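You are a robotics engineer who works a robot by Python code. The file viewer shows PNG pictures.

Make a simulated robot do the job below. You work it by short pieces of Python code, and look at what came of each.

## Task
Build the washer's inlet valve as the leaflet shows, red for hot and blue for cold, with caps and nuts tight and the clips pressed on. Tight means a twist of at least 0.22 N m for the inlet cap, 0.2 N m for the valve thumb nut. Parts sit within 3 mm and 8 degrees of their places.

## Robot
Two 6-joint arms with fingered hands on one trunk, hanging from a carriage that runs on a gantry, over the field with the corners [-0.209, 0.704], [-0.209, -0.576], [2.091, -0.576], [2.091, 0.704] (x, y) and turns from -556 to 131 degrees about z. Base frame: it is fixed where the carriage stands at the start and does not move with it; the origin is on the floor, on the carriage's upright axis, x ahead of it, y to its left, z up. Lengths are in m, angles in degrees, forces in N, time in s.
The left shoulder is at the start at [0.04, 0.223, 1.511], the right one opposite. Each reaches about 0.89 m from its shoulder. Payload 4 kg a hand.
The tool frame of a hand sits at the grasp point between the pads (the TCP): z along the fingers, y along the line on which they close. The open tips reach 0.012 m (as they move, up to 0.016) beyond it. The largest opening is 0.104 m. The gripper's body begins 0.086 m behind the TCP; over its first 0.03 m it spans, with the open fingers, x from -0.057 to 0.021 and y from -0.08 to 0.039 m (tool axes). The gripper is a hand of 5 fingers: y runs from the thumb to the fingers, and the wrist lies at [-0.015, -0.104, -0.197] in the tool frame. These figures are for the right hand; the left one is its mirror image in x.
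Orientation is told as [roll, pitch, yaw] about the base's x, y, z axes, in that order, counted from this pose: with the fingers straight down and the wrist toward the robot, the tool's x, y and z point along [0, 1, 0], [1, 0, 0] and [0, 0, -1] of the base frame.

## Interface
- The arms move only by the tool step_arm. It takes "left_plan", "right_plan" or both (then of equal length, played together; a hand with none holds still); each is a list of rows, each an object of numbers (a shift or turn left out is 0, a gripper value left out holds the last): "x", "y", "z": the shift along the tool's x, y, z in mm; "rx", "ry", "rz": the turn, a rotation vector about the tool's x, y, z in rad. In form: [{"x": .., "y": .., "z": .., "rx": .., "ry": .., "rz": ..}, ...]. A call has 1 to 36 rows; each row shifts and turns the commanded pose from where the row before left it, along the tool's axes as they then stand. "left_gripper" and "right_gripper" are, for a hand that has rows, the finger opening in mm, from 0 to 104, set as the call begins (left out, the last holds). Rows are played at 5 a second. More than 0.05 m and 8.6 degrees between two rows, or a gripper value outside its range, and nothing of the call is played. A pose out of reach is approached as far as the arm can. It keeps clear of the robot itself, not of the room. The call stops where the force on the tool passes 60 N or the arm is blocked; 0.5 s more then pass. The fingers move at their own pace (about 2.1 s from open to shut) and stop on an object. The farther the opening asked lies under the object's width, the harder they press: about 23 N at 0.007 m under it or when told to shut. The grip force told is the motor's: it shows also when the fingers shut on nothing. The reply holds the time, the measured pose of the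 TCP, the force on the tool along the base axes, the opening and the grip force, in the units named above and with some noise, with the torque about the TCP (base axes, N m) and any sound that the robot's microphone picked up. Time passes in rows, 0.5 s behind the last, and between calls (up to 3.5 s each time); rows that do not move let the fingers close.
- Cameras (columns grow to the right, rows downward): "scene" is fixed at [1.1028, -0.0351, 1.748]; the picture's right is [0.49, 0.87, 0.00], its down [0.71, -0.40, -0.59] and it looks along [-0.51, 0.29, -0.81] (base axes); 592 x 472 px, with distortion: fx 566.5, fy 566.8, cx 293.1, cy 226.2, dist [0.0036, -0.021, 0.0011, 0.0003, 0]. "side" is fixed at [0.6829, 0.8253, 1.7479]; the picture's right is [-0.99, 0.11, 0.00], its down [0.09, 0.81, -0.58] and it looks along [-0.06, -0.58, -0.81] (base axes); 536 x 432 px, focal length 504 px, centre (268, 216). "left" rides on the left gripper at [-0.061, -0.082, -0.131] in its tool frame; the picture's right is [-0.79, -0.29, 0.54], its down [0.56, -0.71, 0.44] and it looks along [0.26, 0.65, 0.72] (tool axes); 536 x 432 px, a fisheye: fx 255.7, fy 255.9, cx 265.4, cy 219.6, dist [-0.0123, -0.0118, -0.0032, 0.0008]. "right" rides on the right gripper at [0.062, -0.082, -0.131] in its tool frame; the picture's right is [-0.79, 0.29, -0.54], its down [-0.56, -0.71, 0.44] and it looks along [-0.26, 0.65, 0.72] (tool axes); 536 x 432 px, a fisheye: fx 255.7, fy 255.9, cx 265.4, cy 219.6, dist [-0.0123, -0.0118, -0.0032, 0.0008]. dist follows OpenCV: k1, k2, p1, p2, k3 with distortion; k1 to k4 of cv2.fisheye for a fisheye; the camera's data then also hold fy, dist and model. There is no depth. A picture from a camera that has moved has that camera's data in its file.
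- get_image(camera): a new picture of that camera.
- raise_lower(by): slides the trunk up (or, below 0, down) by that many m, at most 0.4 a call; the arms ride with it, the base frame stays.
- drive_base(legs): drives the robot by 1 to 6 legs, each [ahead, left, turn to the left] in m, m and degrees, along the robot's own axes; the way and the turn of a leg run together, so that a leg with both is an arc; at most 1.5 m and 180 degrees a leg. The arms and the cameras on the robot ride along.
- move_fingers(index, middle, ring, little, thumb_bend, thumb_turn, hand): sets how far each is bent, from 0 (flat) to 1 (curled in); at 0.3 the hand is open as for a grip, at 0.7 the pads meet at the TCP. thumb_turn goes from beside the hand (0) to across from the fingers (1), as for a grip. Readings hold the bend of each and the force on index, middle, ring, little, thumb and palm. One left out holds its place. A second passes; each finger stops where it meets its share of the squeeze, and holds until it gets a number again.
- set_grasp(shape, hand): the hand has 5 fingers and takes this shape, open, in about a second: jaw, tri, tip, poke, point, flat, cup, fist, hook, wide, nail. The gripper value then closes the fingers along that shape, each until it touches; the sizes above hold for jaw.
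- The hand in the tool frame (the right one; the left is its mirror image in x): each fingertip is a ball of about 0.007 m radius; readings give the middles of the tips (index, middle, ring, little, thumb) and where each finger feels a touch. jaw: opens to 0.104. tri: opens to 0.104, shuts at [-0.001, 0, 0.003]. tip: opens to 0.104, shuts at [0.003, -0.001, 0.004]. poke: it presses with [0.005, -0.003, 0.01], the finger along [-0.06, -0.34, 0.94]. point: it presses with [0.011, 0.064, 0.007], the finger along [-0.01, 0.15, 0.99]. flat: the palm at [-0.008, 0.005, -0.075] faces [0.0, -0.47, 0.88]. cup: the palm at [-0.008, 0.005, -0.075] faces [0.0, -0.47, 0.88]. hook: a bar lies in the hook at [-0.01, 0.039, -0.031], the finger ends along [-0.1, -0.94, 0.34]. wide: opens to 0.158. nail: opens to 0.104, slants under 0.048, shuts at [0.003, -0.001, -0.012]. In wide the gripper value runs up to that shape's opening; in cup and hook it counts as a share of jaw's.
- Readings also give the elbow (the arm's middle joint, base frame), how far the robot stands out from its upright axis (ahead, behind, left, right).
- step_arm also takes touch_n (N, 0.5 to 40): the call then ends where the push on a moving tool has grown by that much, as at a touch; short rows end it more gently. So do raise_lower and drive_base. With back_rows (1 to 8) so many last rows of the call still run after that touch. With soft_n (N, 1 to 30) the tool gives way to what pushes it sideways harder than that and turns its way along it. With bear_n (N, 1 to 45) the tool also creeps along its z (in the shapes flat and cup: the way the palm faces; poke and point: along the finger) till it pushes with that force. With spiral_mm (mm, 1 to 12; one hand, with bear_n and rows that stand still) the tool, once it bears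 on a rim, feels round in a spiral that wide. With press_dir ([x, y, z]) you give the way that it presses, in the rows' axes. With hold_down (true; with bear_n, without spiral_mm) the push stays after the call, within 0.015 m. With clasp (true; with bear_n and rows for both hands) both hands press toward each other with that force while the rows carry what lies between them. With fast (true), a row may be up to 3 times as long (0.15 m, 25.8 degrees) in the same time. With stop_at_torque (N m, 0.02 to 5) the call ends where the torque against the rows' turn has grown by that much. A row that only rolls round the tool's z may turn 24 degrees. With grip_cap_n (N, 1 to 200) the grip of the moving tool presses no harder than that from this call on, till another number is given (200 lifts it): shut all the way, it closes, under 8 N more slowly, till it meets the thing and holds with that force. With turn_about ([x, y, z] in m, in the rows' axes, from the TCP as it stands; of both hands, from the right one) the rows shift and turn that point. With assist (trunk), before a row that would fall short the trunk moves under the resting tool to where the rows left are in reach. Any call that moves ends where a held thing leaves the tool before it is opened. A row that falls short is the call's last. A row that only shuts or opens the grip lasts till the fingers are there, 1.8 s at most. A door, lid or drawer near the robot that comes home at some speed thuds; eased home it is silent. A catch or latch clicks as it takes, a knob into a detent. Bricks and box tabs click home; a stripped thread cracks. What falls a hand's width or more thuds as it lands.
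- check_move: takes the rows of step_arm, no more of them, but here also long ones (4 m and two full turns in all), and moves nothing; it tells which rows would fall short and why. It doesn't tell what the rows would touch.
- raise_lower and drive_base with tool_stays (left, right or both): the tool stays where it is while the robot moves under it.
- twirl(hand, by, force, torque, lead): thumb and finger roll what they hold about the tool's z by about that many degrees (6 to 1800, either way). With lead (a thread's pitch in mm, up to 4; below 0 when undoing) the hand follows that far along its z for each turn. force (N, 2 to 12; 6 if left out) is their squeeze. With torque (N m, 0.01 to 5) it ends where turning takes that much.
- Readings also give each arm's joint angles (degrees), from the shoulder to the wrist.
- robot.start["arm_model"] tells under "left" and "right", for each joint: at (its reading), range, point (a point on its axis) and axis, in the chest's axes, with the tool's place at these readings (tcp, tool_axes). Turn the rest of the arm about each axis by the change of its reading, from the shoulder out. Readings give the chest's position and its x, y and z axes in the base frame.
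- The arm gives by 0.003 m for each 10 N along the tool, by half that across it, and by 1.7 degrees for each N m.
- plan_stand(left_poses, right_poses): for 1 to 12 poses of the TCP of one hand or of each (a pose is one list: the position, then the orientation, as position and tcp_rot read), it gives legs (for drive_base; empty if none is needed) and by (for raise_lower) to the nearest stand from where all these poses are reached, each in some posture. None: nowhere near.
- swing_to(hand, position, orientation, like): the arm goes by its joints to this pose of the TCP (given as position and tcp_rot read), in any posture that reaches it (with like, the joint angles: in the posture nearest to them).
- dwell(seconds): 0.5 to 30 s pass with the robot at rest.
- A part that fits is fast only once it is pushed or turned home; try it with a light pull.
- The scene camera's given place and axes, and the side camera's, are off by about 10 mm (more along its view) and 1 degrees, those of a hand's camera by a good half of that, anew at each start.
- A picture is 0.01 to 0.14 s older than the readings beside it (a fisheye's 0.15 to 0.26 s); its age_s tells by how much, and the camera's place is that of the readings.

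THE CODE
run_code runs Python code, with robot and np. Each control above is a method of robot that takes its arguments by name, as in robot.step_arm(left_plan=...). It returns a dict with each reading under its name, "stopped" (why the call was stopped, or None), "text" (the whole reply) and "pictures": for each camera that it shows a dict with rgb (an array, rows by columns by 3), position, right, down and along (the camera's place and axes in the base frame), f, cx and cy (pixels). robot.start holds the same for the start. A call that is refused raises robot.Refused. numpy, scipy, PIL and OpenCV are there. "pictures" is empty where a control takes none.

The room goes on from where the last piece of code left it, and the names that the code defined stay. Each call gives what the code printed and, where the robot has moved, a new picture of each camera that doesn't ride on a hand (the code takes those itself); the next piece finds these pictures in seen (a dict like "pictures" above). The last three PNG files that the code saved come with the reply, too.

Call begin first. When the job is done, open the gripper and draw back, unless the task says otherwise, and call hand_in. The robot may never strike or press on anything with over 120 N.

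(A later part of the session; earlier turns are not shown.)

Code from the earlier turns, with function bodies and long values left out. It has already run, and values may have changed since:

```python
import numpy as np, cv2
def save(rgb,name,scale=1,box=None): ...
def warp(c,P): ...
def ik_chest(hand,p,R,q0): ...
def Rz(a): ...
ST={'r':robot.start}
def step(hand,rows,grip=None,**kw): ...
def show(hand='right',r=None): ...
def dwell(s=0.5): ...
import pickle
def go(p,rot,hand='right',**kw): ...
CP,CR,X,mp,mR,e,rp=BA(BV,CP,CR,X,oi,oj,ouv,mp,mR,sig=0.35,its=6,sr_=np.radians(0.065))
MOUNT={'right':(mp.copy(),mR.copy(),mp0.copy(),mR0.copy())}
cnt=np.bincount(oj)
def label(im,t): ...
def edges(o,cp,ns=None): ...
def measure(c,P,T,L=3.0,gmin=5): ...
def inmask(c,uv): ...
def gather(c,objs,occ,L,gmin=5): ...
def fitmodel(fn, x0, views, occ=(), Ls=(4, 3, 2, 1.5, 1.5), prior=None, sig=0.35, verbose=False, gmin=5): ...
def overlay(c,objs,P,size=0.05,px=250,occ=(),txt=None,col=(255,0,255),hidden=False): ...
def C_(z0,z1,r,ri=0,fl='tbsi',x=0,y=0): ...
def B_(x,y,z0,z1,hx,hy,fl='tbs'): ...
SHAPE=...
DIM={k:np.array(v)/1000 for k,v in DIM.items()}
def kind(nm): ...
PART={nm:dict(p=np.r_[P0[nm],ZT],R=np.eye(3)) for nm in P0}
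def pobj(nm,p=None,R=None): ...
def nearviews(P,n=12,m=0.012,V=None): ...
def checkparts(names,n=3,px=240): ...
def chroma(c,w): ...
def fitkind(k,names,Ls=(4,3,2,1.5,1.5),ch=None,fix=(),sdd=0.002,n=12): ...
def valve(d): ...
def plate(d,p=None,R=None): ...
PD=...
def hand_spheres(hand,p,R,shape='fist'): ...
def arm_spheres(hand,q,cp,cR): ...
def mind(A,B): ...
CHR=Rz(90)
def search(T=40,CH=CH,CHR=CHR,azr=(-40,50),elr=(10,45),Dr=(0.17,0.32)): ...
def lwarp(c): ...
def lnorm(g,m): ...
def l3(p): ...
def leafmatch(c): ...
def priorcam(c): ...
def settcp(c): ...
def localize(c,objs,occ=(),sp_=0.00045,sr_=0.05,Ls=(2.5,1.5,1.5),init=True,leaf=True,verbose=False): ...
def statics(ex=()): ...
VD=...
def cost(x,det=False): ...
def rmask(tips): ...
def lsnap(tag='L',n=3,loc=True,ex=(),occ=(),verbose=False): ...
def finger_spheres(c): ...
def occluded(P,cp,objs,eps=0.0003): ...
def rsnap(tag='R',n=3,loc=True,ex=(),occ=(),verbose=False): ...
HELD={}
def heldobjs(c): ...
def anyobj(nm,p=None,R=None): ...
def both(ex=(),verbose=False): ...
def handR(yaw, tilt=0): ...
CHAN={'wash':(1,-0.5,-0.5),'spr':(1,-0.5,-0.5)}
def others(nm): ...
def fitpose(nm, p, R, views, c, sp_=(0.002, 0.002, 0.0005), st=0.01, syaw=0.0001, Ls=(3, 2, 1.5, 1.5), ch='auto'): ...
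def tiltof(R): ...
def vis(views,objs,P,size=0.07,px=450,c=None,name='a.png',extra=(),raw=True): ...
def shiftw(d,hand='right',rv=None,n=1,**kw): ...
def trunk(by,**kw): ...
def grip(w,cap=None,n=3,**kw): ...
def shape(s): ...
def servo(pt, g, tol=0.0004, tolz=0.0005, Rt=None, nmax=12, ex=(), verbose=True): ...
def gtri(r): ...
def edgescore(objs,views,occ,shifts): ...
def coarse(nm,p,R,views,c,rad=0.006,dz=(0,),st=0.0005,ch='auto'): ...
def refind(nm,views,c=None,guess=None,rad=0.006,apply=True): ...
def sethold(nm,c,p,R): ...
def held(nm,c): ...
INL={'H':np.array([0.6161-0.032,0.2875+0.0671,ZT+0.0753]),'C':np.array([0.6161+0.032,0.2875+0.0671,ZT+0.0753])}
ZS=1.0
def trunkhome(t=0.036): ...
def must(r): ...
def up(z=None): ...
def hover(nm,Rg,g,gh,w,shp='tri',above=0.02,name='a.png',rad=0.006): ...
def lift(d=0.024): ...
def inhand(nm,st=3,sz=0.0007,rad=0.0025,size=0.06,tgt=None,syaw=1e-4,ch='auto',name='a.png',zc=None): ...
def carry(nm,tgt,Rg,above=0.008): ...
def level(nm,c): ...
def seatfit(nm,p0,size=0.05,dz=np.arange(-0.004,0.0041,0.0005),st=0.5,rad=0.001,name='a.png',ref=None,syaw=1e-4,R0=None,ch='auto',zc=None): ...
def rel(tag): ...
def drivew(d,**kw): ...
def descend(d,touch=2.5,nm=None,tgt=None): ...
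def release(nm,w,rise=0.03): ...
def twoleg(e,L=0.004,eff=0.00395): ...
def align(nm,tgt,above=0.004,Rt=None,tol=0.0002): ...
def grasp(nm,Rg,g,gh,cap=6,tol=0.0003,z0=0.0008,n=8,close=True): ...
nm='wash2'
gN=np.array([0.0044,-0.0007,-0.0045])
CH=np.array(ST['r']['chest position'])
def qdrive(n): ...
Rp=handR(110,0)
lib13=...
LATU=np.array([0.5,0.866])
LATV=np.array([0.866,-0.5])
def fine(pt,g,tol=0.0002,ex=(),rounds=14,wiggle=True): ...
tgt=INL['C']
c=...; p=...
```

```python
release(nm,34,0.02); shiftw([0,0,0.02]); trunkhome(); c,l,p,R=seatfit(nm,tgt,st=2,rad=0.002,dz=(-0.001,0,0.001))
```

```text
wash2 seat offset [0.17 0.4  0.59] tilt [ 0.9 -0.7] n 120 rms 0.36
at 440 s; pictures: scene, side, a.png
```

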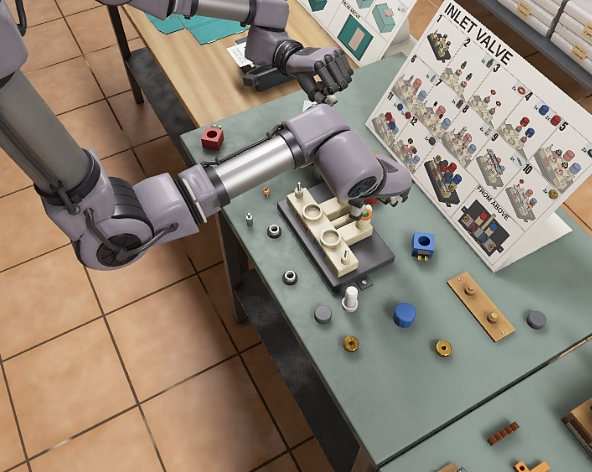

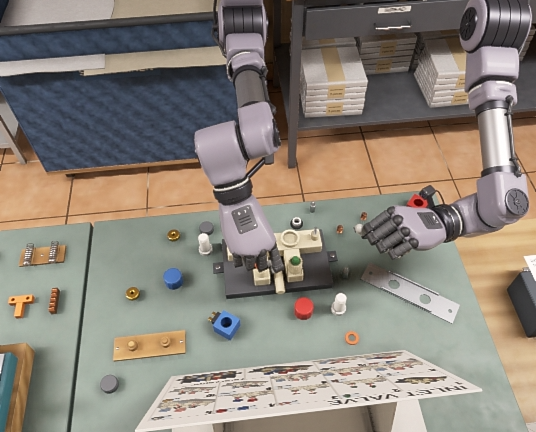

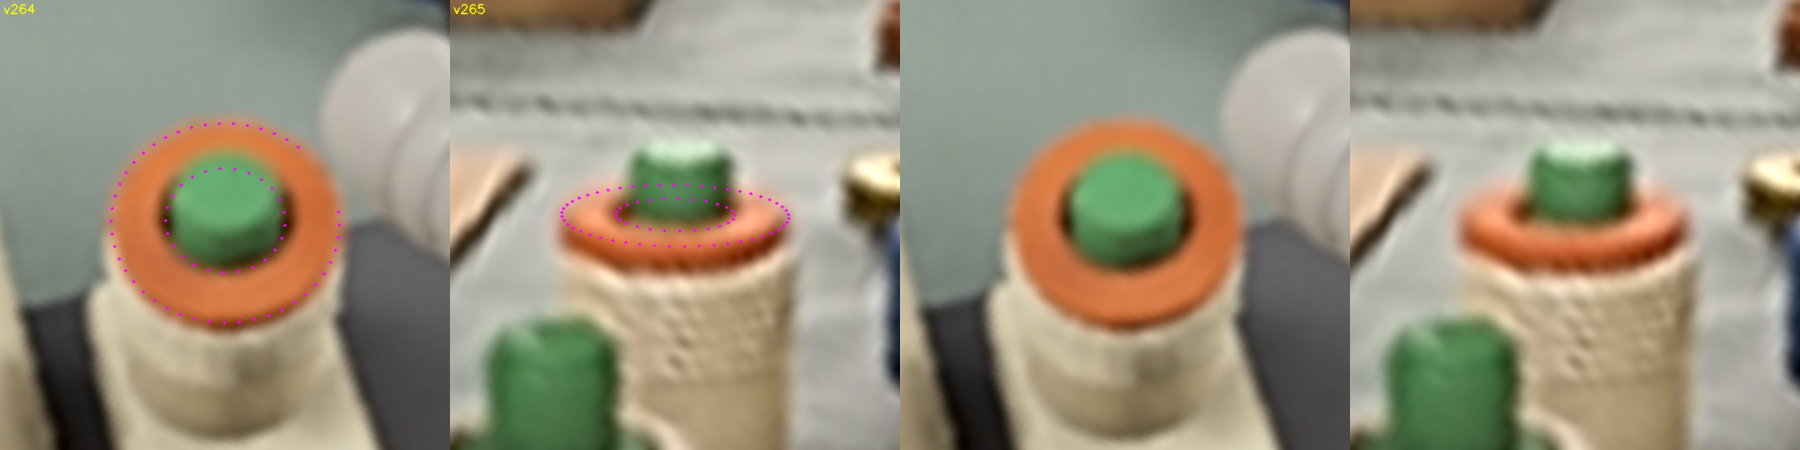

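```python
k=(X[:,0]<0.25)&(X[:,0]>-0.3)&(X[:,1]>0.15)&(X[:,1]<0.75)&(X[:,2]>0.7)&(cnt[:len(X)]>=3)
Q=X[k]; print(np.round(Q[np.argsort(Q[:,1])][::2],3))
up(); drivew(np.array([0,0.0])) if False else None
shape('poke'); print(np.array(ST['r']['right_fingertips'])*1000)
go([0.60,0.33,1.0],handR(100,0))
c=rsnap(); l=lsnap()
Y,Z=np.meshgrid(np.arange(0.07,-0.07,-0.00026),np.arange(-0.10,0.02,0.00026))
im=np.ascontiguousarray(warp(l,c['p']+np.stack([Y*0+0.004,Y,Z],-1)@c['R'].T))
for y in np.arange(-0.06,0.07,0.01):
    for z in np.arange(-0.09,0.02,0.01): cv2.circle(im,(int((0.07-y)/0.00026),int((z+0.10)/0.00026)),3 if abs(y)+abs(z)<1e-6 else 1,(255,255,0),-1)
save(im,'a.png',1.3); save(c['rgb'],'r.png',1.5)
```

```text
[[-0.101  0.351  0.798]
 [ 0.101  0.368  0.801]
 [ 0.116  0.386  0.867]
 [ 0.043  0.397  0.881]
 [ 0.074  0.399  0.832]
 [ 0.142  0.404  0.837]
 [ 0.056  0.412  0.879]
 [ 0.095  0.453  0.879]
 [ 0.111  0.462  0.879]
 [ 0.057  0.464  0.876]
 [ 0.097  0.467  0.883]
 [ 0.046  0.492  0.87 ]
 [ 0.17   0.512  0.874]
 [ 0.145  0.515  0.869]
 [ 0.181  0.544  0.793]
 [ 0.115  0.558  0.803]
 [ 0.181  0.596  0.799]
 [ 0.136  0.625  0.8  ]
 [-0.184  0.648  0.808]
 [-0.076  0.649  0.809]
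 [ 0.044  0.654  0.805]
 [-0.093  0.657  0.826]
 [ 0.162  0.667  0.829]
 [-0.154  0.67   0.826]
 [-0.225  0.675  0.874]
 [-0.078  0.678  0.841]
 [ 0.132  0.681  0.856]
 [-0.078  0.684  0.855]
 [-0.047  0.685  0.848]
 [ 0.139  0.689  0.862]
 [ 0.16   0.69   0.865]
 [-0.181  0.691  0.9  ]
 [ 0.092  0.692  0.924]
 [ 0.071  0.696  0.869]
 [ 0.05   0.699  0.884]
 [ 0.165  0.699  0.867]
 [ 0.014  0.7    0.883]
 [ 0.072  0.7    0.883]
 [ 0.201  0.701  0.897]
 [ 0.218  0.702  0.888]
 [-0.079  0.704  0.888]
 [ 0.029  0.705  0.881]
 [-0.149  0.708  0.894]
 [ 0.124  0.708  0.892]
 [ 0.184  0.71   0.896]
 [ 0.085  0.711  0.903]
 [-0.022  0.712  0.912]
 [ 0.027  0.715  0.903]
 [ 0.111  0.718  0.917]
 [ 0.163  0.72   0.922]
 [ 0.205  0.72   0.92 ]
 [ 0.171  0.721  0.914]
 [ 0.207  0.723  0.923]
 [ 0.09   0.725  0.913]
 [ 0.042  0.727  0.923]
 [ 0.132  0.727  0.923]
 [ 0.071  0.728  0.929]
 [ 0.159  0.728  0.94 ]
 [ 0.168  0.728  0.93 ]
 [-0.074  0.729  0.935]
 [ 0.249  0.73   0.843]
 [ 0.157  0.732  0.939]
 [-0.126  0.733  0.941]
 [ 0.237  0.733  0.935]
 [ 0.243  0.733  0.857]
 [-0.1    0.734  0.937]
 [ 0.167  0.736  0.944]
 [-0.056  0.74   0.952]
 [ 0.218  0.741  0.972]
 [ 0.126  0.743  0.957]
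 [ 0.2    0.743  0.957]
 [ 0.117  0.744  0.958]
 [-0.127  0.748  0.955]
 [ 0.002  0.749  0.976]
 [ 0.013  0.75   0.969]]
[[  5.8   4.2   5.3]
 [ -9.4  -4.1 -41.8]
 [-25.6  -6.8 -50.5]
 [-42.7 -10.7 -53.9]
 [ 11.1  -0.5 -38.3]]
at 444 s; pictures: scene, side, a.png, r.png
```

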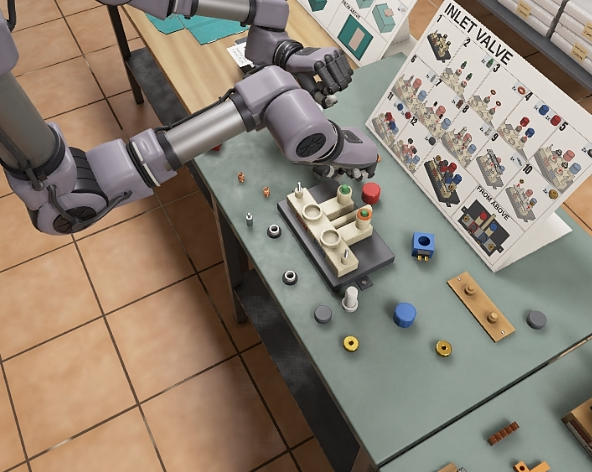

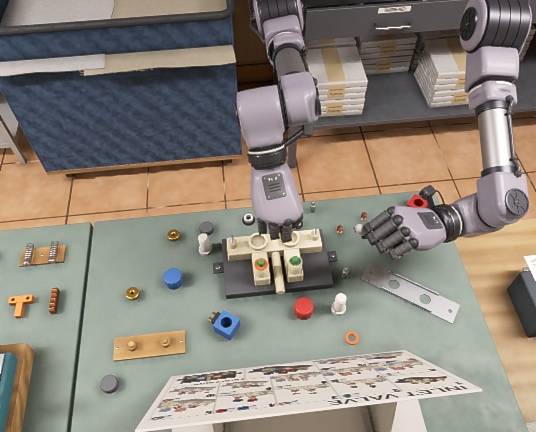

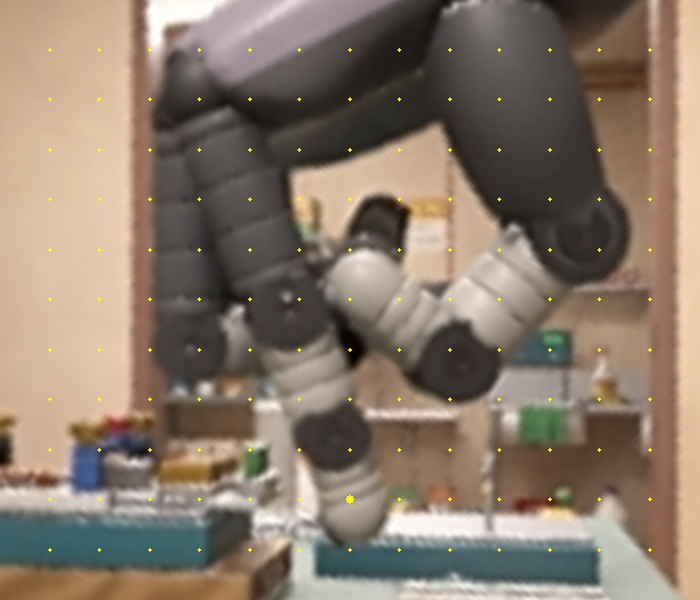

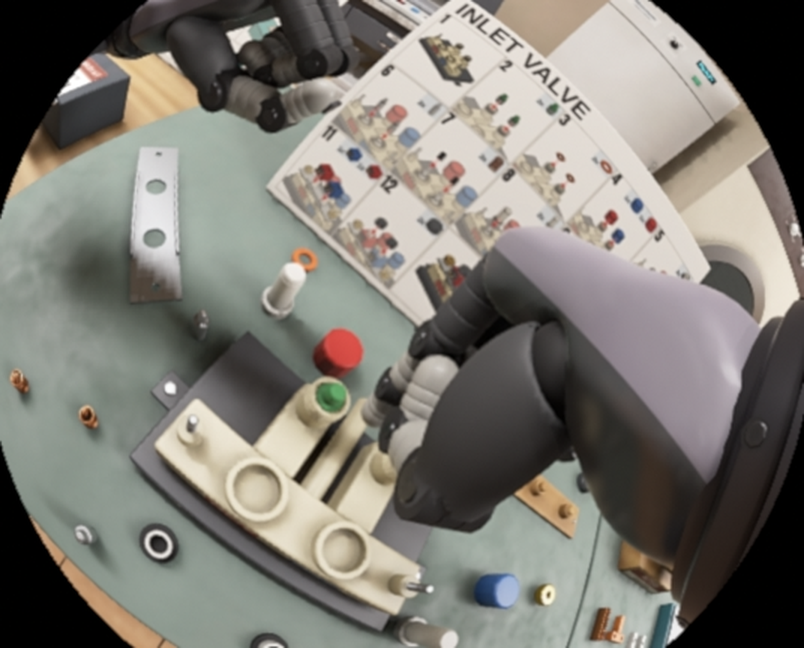

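```python
def stand(x,y):
    ch=np.array(ST['r']['chest position']); d=np.array([x-ch[0],y-ch[1]])
    if np.linalg.norm(d)>0.004: must(drivew(d))
    global CH; CH=np.array(ST['r']['chest position'])
stand(0.20,-0.09); nm='wash1'; Rg=handR(70,0); gP=np.array([0.0054,-0.0006,0.010])
gp=PART[nm]['p'].copy(); t=gp-Rg@gP
must(go([t[0],t[1]-0.02,ZS],Rg)); must(go(t+[0,0,0.04],Rg))
c,l=both(ex=(nm,)); print(c['tips'][0])
def refind(nm,views,c=None,guess=None,rad=0.006,apply=True):
    z=PART[nm]['p'][2]; p0=PART[nm]['p'] if guess is None else np.r_[guess[:2],z]
    p0=coarse(nm,p0,PART[nm]['R'],views,c,rad)
    p,R,inf=fitpose(nm,p0,PART[nm]['R'],views,c,sp_=(0.002,0.002,1e-5),Ls=(1.5,1.5),syaw=5 if kind(nm)=='coil' else 1e-4)
    print(nm,'at',p[:2],'moved',np.round((p-PART[nm]['p'])[:2]*1000,2),'n',inf['n'],'rms',round(inf['rms'],2))
    inf['moved']=np.linalg.norm((p-PART[nm]['p'])[:2])
    if apply and inf['n']>15: PART[nm]['p']=np.r_[p[:2],z]; PART[nm]['R']=Rz(np.degrees(np.arctan2(R[1,0],R[0,0])))
    return inf
refind(nm,[l],None,apply=False); vis([c,l],[pobj(nm),pobj('tube1')],gp+[0,0,0.02],0.15)
```

```text
[ 0.0045 -0.0016  0.0034]
wash1 at [0.4964 0.488 ] moved [1.45 0.48] n 74 rms 0.22
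at 449 s; pictures: scene, side, a.png
```

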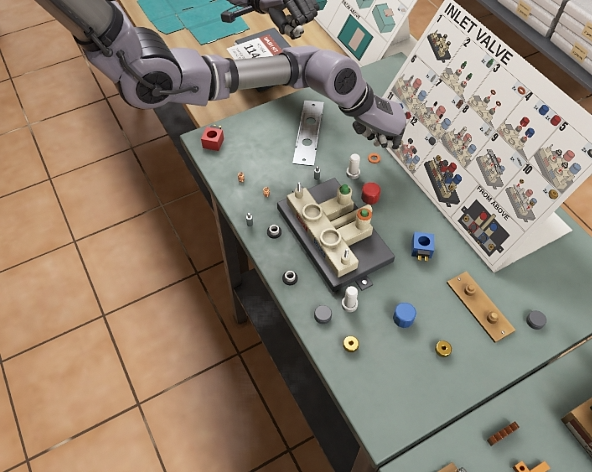

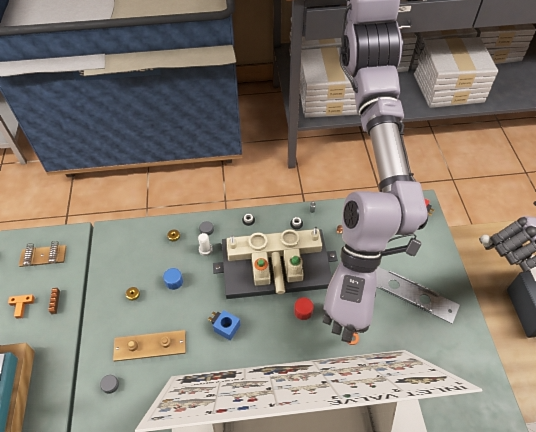

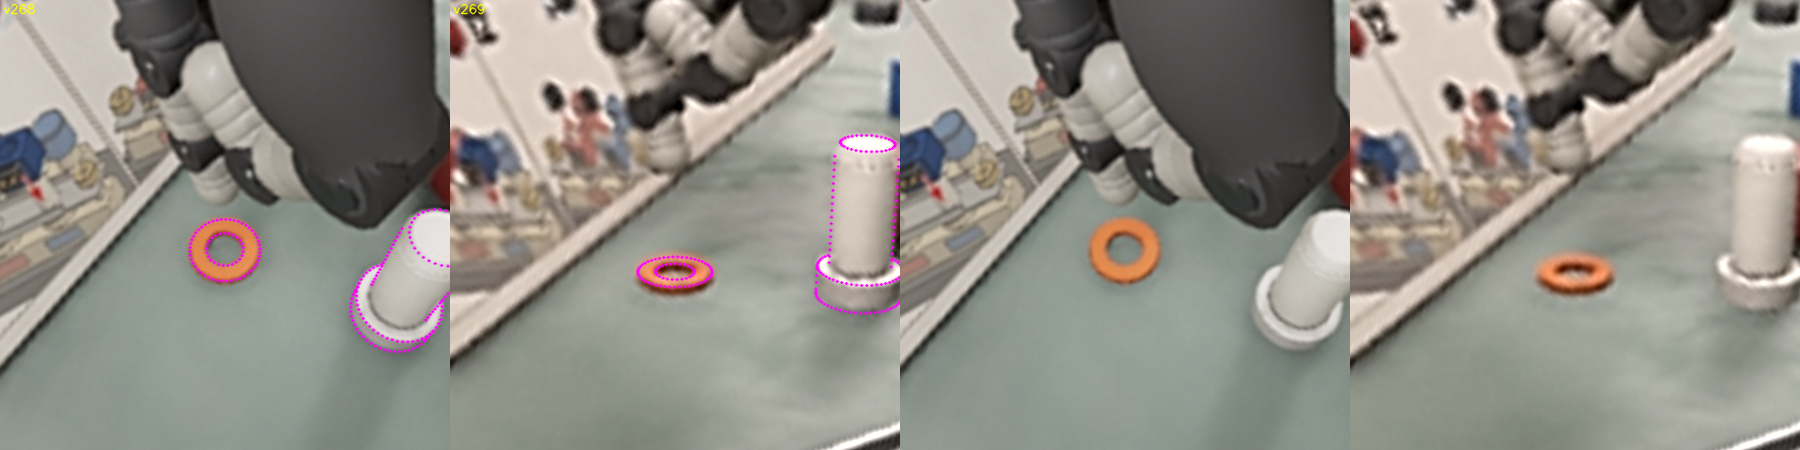

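```python
gP=np.array([0.005,-0.001,0.010])
c=servo(gp+[0,0,0.012],gP,tol=0.001,tolz=0.002,nmax=4,ex=(nm,))
trunk(-0.016,touch_n=2); r=dwell(0.5); c=rsnap(ex=(nm,)); print(c['p']+c['R']@gP,r['right_mean force'],r['right_finger forces'])
trunk(0.0006); r=dwell(0.5); c=rsnap(ex=(nm,)); print(c['p']+c['R']@gP,r['right_mean force'])
drivew(np.array([-0.014,-0.006]),touch_n=5); r=dwell(0.5); c,l=both(ex=(nm,)); print(c['p']+c['R']@gP,r['right_mean force'])
vis([c,l],[pobj(nm)],gp+[-0.007,0,0.005],0.08)
```

```text
err [  1.2   -1.51 -25.33];  err [-0.06  0.36 -1.1 ];
STOPPED: the force on the tool changed by as much as was asked; the commanded pose is now the measured one
[0.495  0.4878 0.8606] [-0.44, -0.4, 1.02] [1.5, 0.0, 0.0, 0.0, 0.1, 0.0]
[0.4951 0.4878 0.8606] [-0.41, 0.07, 0.59]
[0.4809 0.4815 0.8608] [0.08, -0.06, -0.22]
at 457 s; pictures: scene, side, a.png
```

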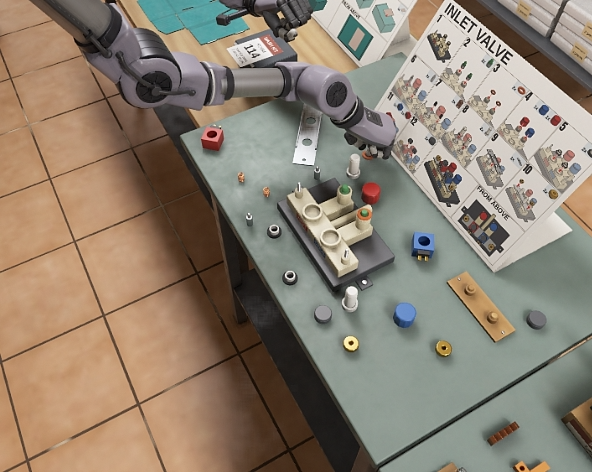

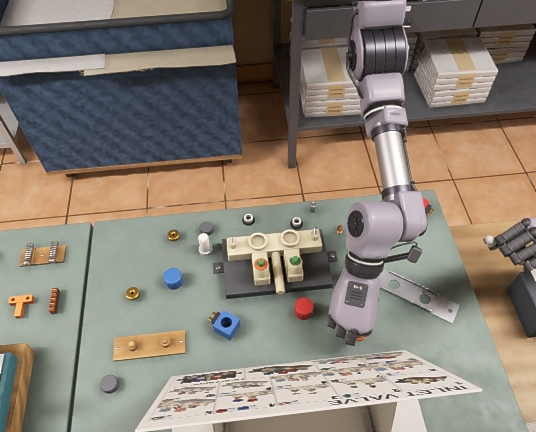

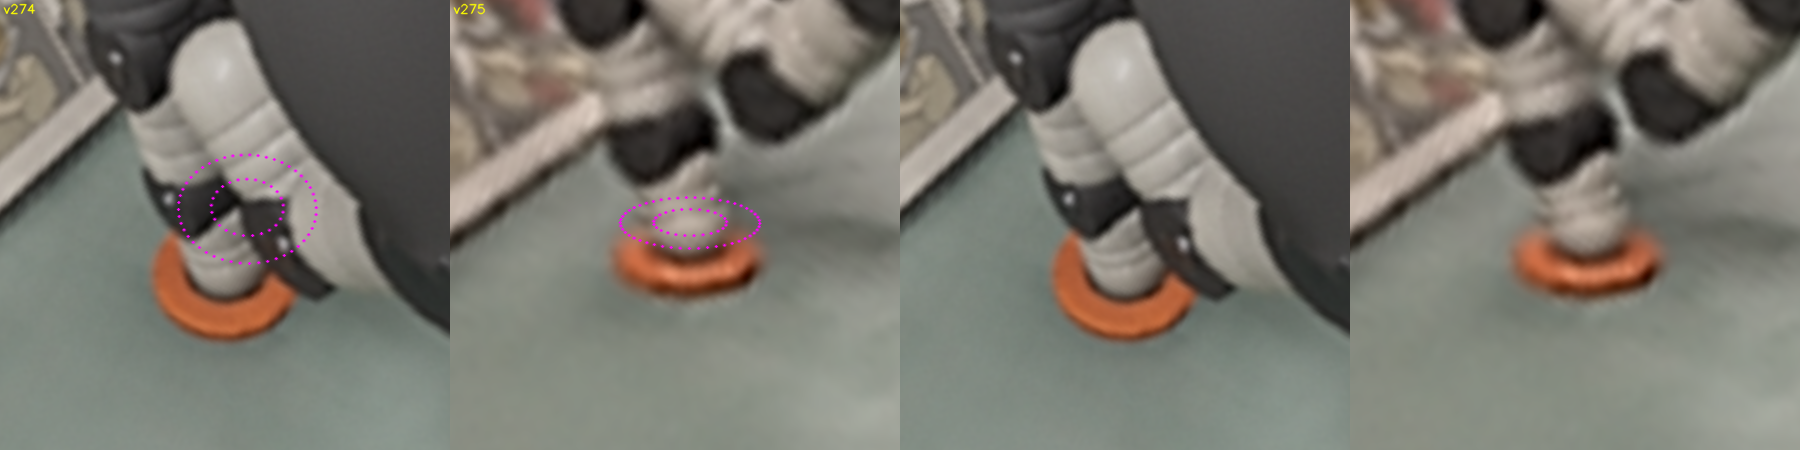

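```python
drivew(np.array([-0.046,-0.018]),touch_n=5); dwell(0.5); c=rsnap(ex=(nm,)); q=c['p']+c['R']@gP; print(q)
trunk(0.012); shiftw([0,0,0.03]); trunkhome()
PART[nm]['p']=np.r_[q[:2],0.8608]
c,l=both(ex=(nm,)); refind(nm,[c,l],None,rad=0.004)
up(); stand(0.19,-0.095); Rg=handR(105,0)
c,l,inf=hover(nm,Rg,gN,0.0,36,'nail',above=0.02); show()
```

```text
[0.4362 0.4633 0.8609]
wash1 at [0.4363 0.4642] moved [0.09 0.9 ] n 148 rms 0.2
wash1 at [0.4361 0.4639] moved [-0.15 -0.3 ] n 64 rms 0.2
right p [0.437, 0.463, 0.8749] rot [0.1, 0.2, 105.0] F [0.5, 1.0, 0.8] T [0.0, -0.05, 0.0] w 0.0366 gf 0.1 ff [0.1, 0.0, 0.1, 0.0, 0.0, 0.1] q [17.4, 0.6, 0.0, 58.9, 14.7, -41.4, -23.1]
at 472 s; pictures: scene, side, a.png
```

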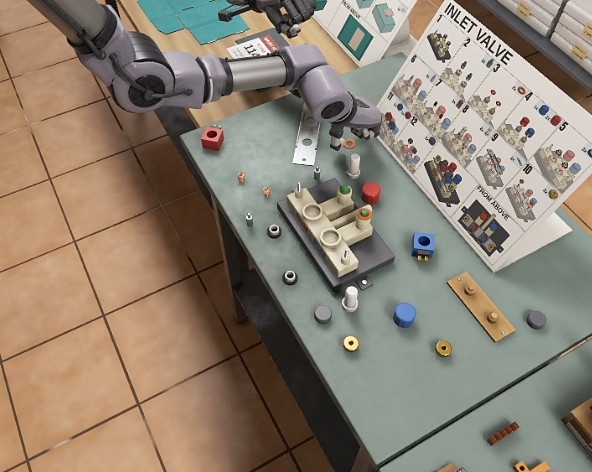

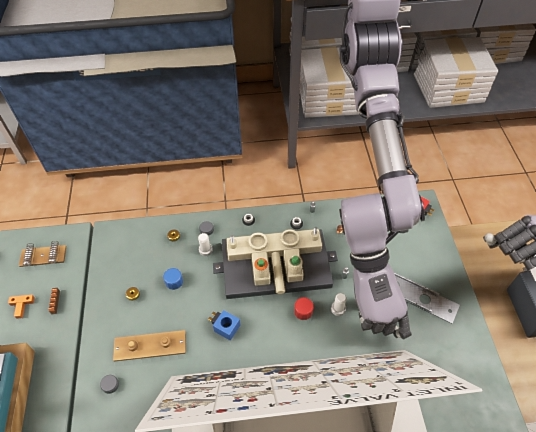

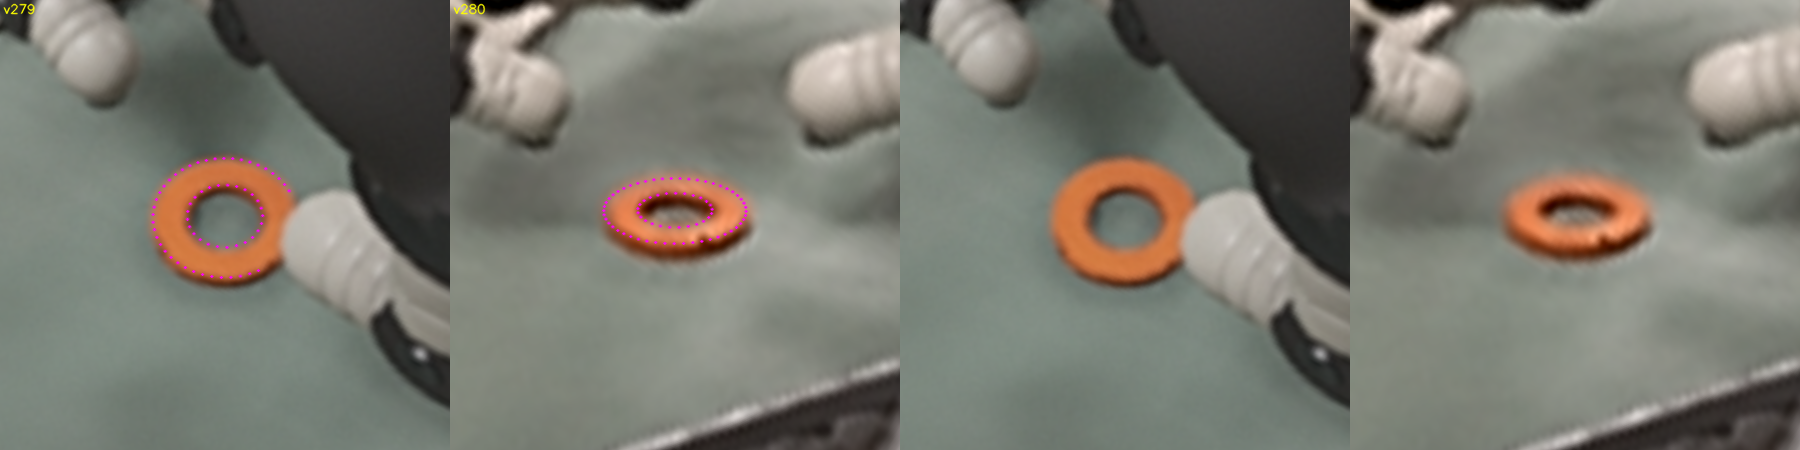

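```python
gN=np.array([0.0036,-0.002,-0.0045]); gp=PART[nm]['p'].copy()
c=rsnap(ex=(nm,)); must(shiftw(gp+[0,0,0.005]-(c['p']+c['R']@gN),n=4,touch_n=3))
c=fine(gp+[0,0,0.005],gN,tol=0.0004,ex=(nm,))
trunk(-0.009,touch_n=3); dwell(0.5); show()
grip(0,cap=5,n=6,bear_n=3); show()
c=rsnap(ex=(nm,)); sethold(nm,c,PART[nm]['p'],np.eye(3))
step('right',[dict(z=-8)]*3); show()
c,l,p,R=inhand(nm,st=4,sz=0.001,size=0.06,name='b.png')
if ST['r']['right_width']>0.012:
    up(); trunkhome(); up(); stand(0.39,-0.137)
    tgt=INL['H']+[0,0,0.011]; Rp=handR(112,0)
    carry(nm,tgt,Rp,0.008); show(); c,l,p,R=inhand(nm,st=3,sz=0.001,tgt=tgt,size=0.06,zc=-0.005)
```

```text
fine [[-0.36, -2.08], [-0.21, 0.65], [-0.25, -0.44], [-0.23, -0.36]] -> [-0.23 -0.36 -1.  ]
STOPPED: the force on the tool changed by as much as was asked; the commanded pose is now the measured one
right p [0.4398, 0.4678, 0.856] rot [0.1, 0.2, 105.0] F [1.0, -0.3, 0.0] T [-0.01, -0.03, -0.01] w 0.0367 gf 0.1 ff [0.1, 0.0, 0.0, 0.1, 0.3, 0.1] q [19.9, 0.9, 0.0, 53.0, 16.3, -38.2, -24.8]
right p [0.4397, 0.4681, 0.8557] rot [0.1, 0.2, 105.0] F [1.4, 0.8, 2.3] T [-0.01, 0.01, -0.01] w 0.0179 gf 4.3 ff [5.0, 0.1, 0.0, 0.0, 4.5, 0.1] q [19.9, 0.9, 0.0, 52.9, 16.2, -38.1, -24.8]
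right p [0.4389, 0.4674, 0.8775] rot [0.0, 0.3, 105.0] F [-0.1, 0.9, 0.2] T [0.01, 0.0, -0.02] w 0.0176 gf 4.9 ff [3.6, 0.1, 0.1, 0.0, 3.6, 0.1] q [17.8, 0.9, 0.0, 60.1, 14.6, -43.0, -22.7]
inhand d [-0.88  0.45 -0.01] tilt [-1.6 -2. ] sd [0.12 0.16 0.18 0.86 0.94 0.  ] n 98 rms 0.16 
right p [0.5871, 0.3577, 0.9475] rot [0.0, 0.3, 112.0] F [0.3, -0.3, 0.5] T [-0.03, -0.03, 0.01] w 0.0175 gf 5.4 ff [4.1, 0.0, 0.1, 0.1, 4.2, 0.0] q [3.9, -4.9, 0.0, 89.9, 10.3, -60.0, -25.8]
inhand d [-0.28  0.02 -0.66] tilt [-5.2 -4.5] sd [0.13 0.13 0.13 0.9  0.87 0.  ] n 97 rms 0.19 to tgt [-0.79 -0.2   6.52]
at 490 s; pictures: scene, side, b.png, a.png
```

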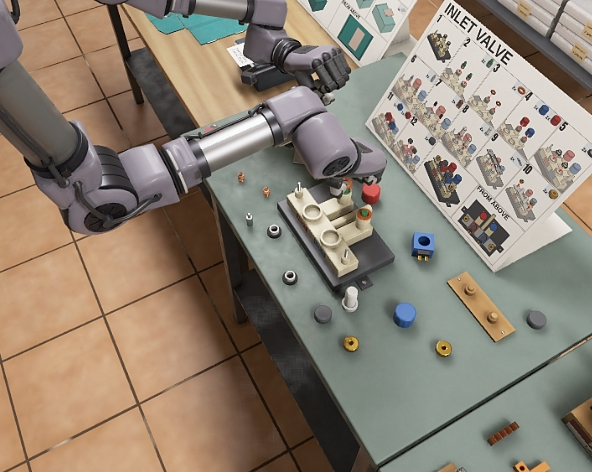

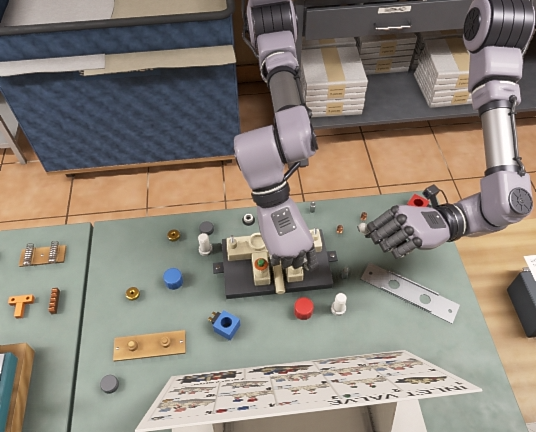

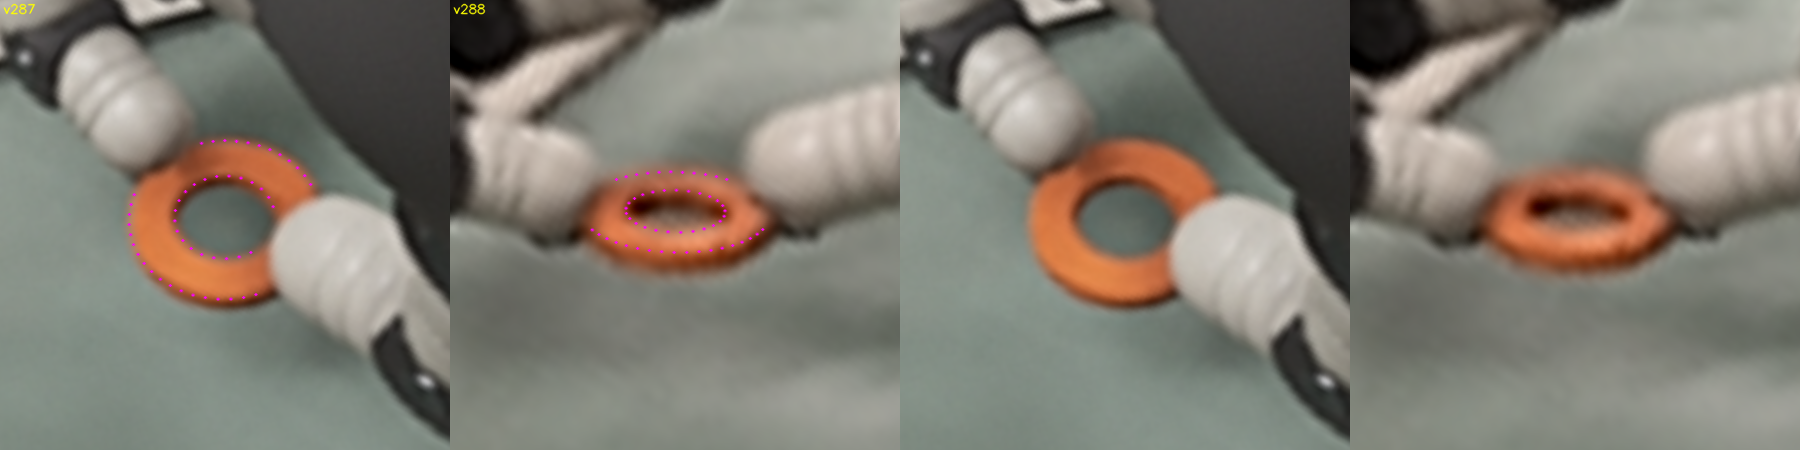

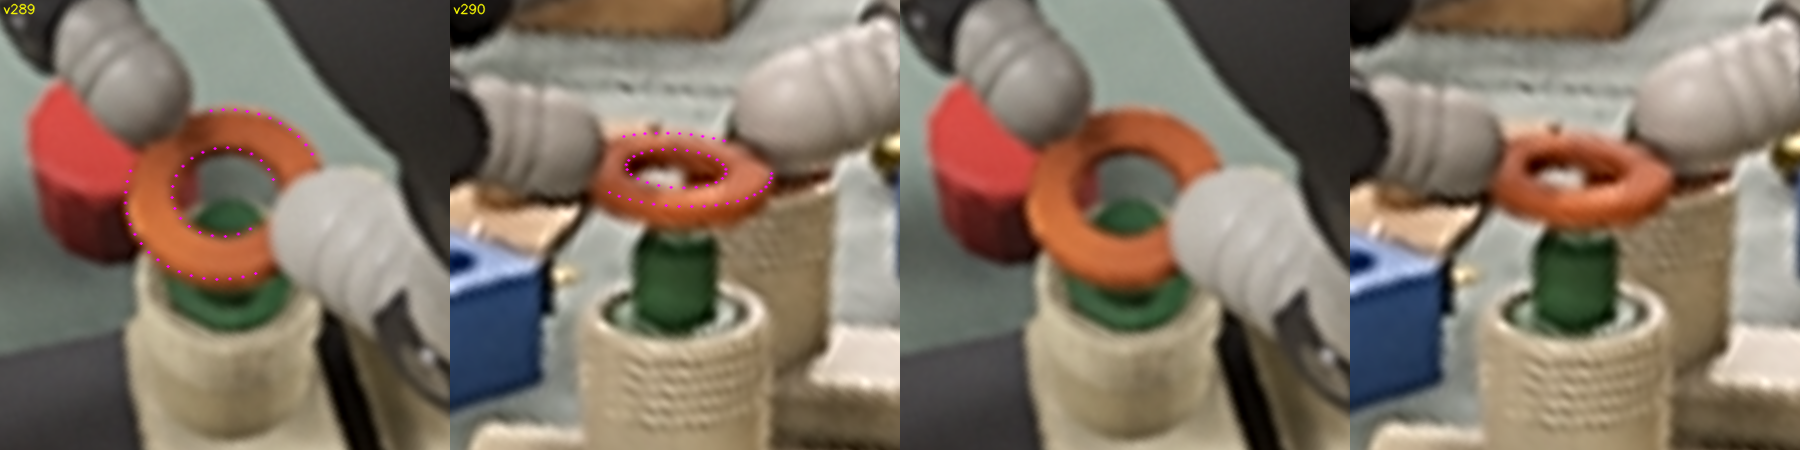

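```python
c=fine(tgt+[0,0,0.004],HELD[nm][0],tol=0.0003,rounds=6); tgt=INL['H']
c=descend(held(nm,c)[0][2]-tgt[2]-0.003,2,nm,tgt)
c,l,p,R=inhand(nm,st=3,sz=0.001,tgt=tgt,size=0.06,zc=0,rad=0,name='b.png')
c=descend(0.0035,2,nm,tgt)
c,l,p,R=inhand(nm,st=5,sz=0.001,tgt=tgt,size=0.06,zc=0,rad=0)
```

```text
fine [[0.84, 0.23], [0.79, 0.19], [-0.19, 0.19]] -> [-0.19  0.19 -2.59]
F [0.32, 0.07, -0.02] ff [4.1, 0.0, 0.0, 0.1, 4.1, 0.1] bottom-tgt [ 0.17 -0.09  2.82]
inhand d [-0.04 -0.28  0.32] tilt [-7.5 -3.8] sd [0.13 0.15 0.18 0.97 1.16 0.  ] n 76 rms 0.29 to tgt [ 0.13 -0.38  3.12]
F [0.13, -0.3, 1.86] ff [5.5, 0.0, 0.0, 0.1, 5.0, 0.0] bottom-tgt [ 0.25 -0.09  0.66]
inhand d [-0.34  0.02  0.47] tilt [-5.2  0.1] sd [0.12 0.17 0.21 0.97 1.25 0.  ] n 77 rms 0.35 to tgt [ 0.18 -0.01  1.18]
at 499 s; pictures: scene, side, b.png, a.png
```

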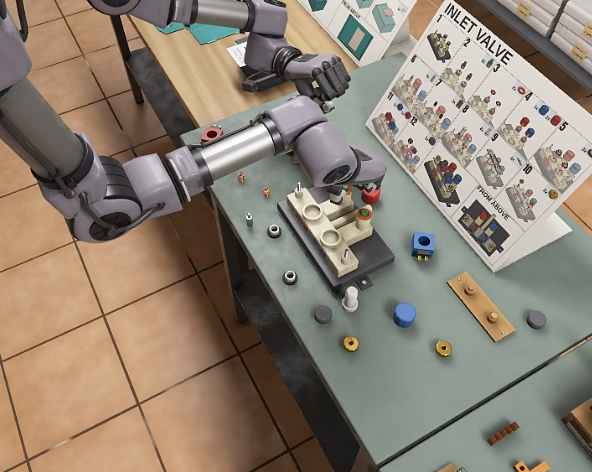

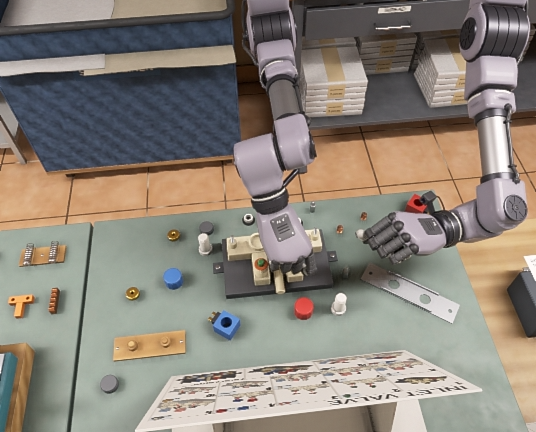

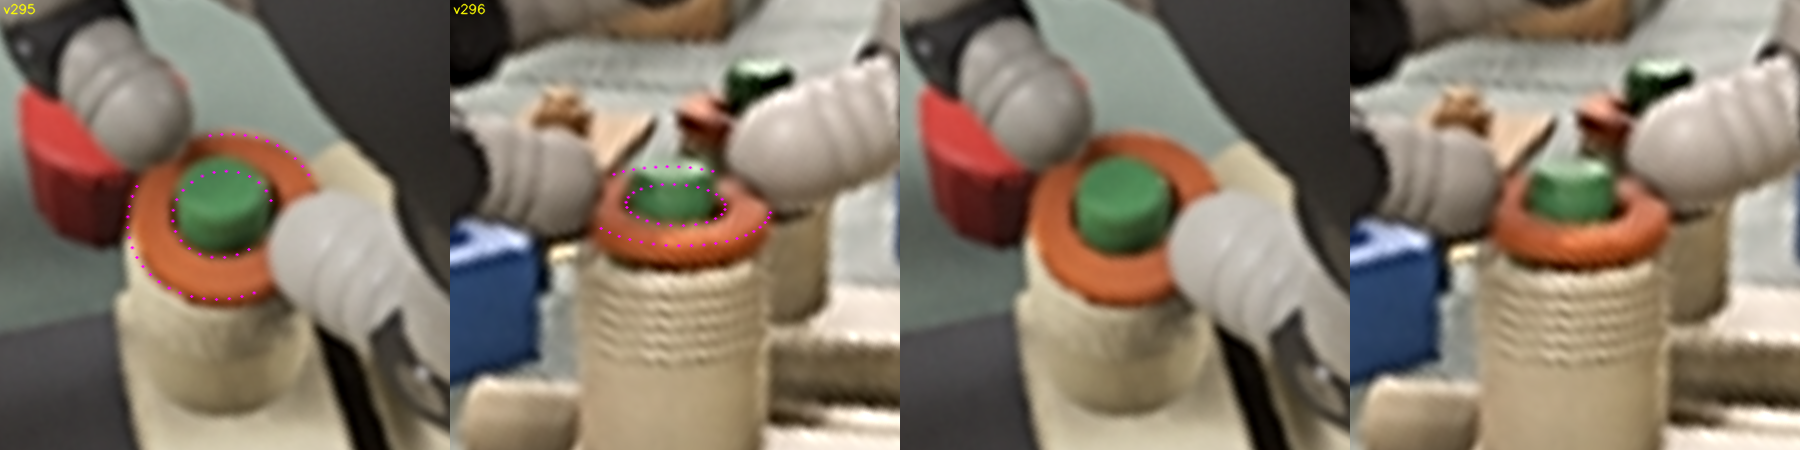

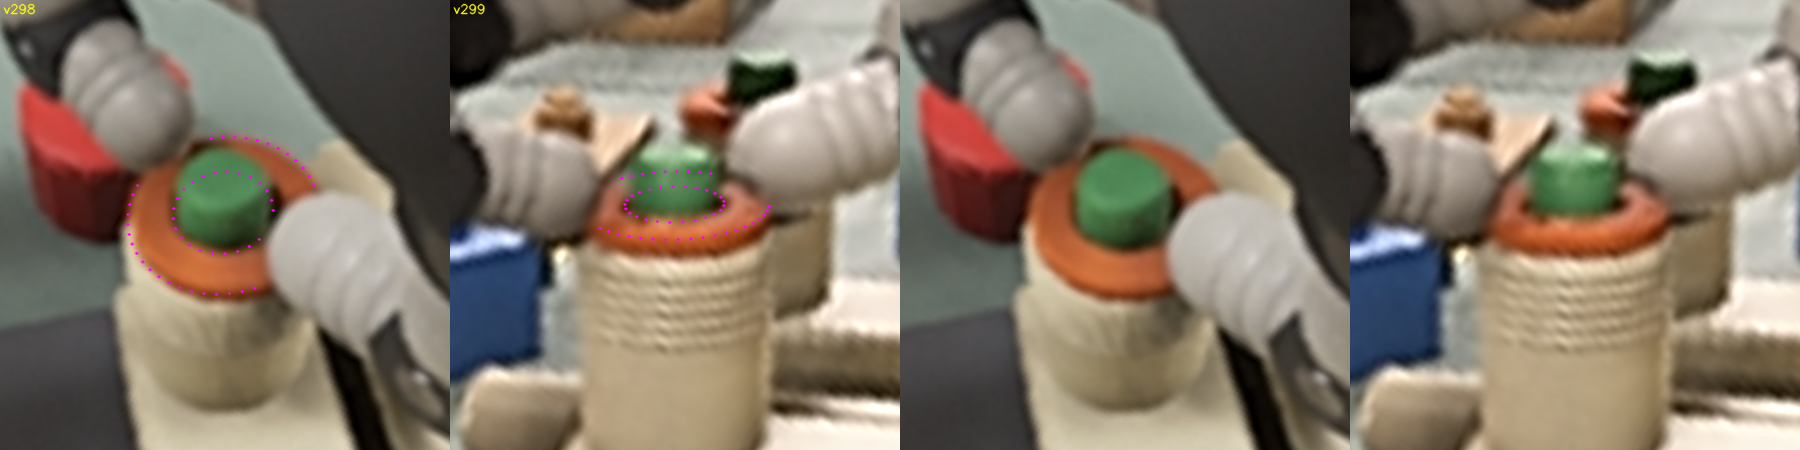

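```python
release(nm,34,0.02); shiftw([0,0,0.02]); trunkhome(); c,l,p,R=seatfit(nm,tgt,st=2,rad=0.002,dz=(-0.001,0,0.001),size=0.07)
pickle.dump(dict(PART=PART,DIM=DIM,VD=VD,PD=PD,MOUNT=MOUNT),open('state.pkl','wb'))
```

```text
wash1 seat offset [0.02 0.2  1.23] tilt [-0.9 -0.7] n 122 rms 0.35
at 504 s; pictures: scene, side, a.png
```

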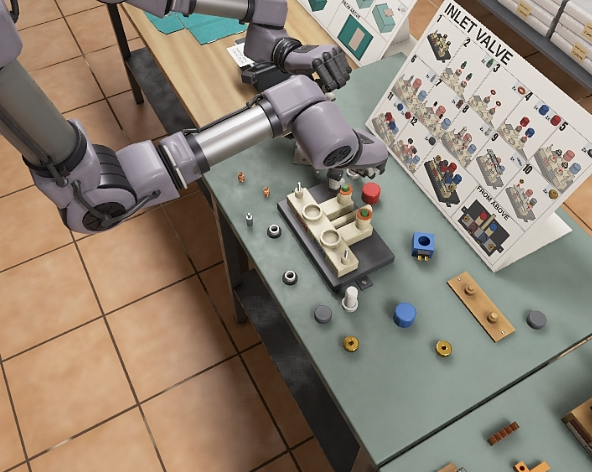

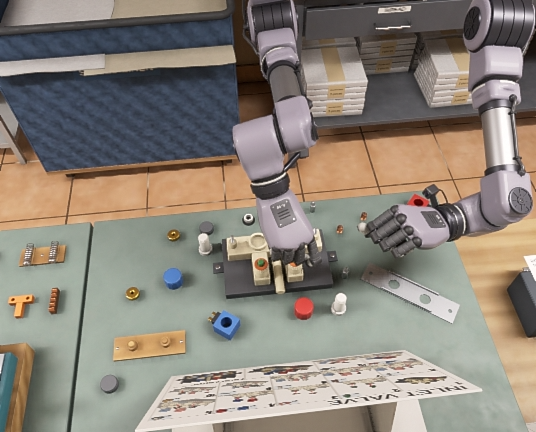

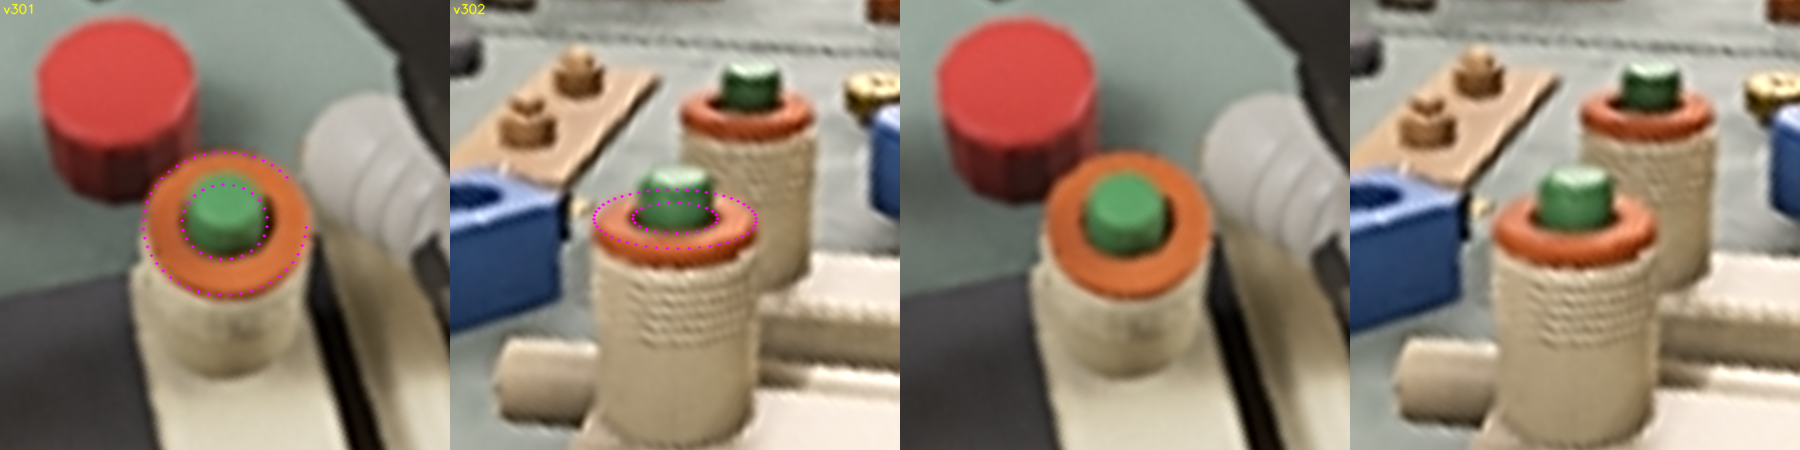

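```python
up(); stand(0.29,-0.11); nm='capR'; g=gtri(0.0172); print(g); Rg=handR(60,1.3)
for yaw in (200,180,150,90,60,30,0):
    q,e=ik_chest('right',CHR.T@(INL['H']+[0,0,0.015]-CH),CHR.T@handR(yaw),[10,10,0,80,(yaw-90)*0.8,-70,-(yaw-90)]); print(yaw,np.round(q),round(e,1))
c,l,inf=hover(nm,Rg,g,0.019,46,'tri',above=0.03); show()
```

```text
[-0.0012  0.0009  0.0034]
200 [  26.   12.    0.   61.   45. -103. -113.] 0.0
180 [ 19.  15.   0.  72.  51. -94. -93.] 0.0
150 [  8.  17.   0.  86.  49. -76. -64.] 0.0
90 [ -3.   3.   0.  95.   3. -55.   0.] 0.0
60 [ -2.  -4.   0.  89. -26. -56.  37.] 0.0
30 [  3.  -9.   0.  80. -44. -68.  70.] 0.0
0 [ 12. -10.   0.  68. -47. -85.  98.] 0.0
capR at [0.5761 0.4247] moved [0.22 0.34] n 77 rms 0.34
right p [0.5718, 0.4256, 0.9141] rot [0.0, -1.5, 60.4] F [-0.6, -0.4, 0.4] T [0.03, 0.04, -0.03] w 0.0455 gf 0.1 ff [0.0, 0.0, 0.1, 0.1, 0.0, 0.0] q [10.7, -4.7, 0.0, 65.7, -31.8, -45.6, 45.2]
at 513 s; pictures: scene, side, a.png
```

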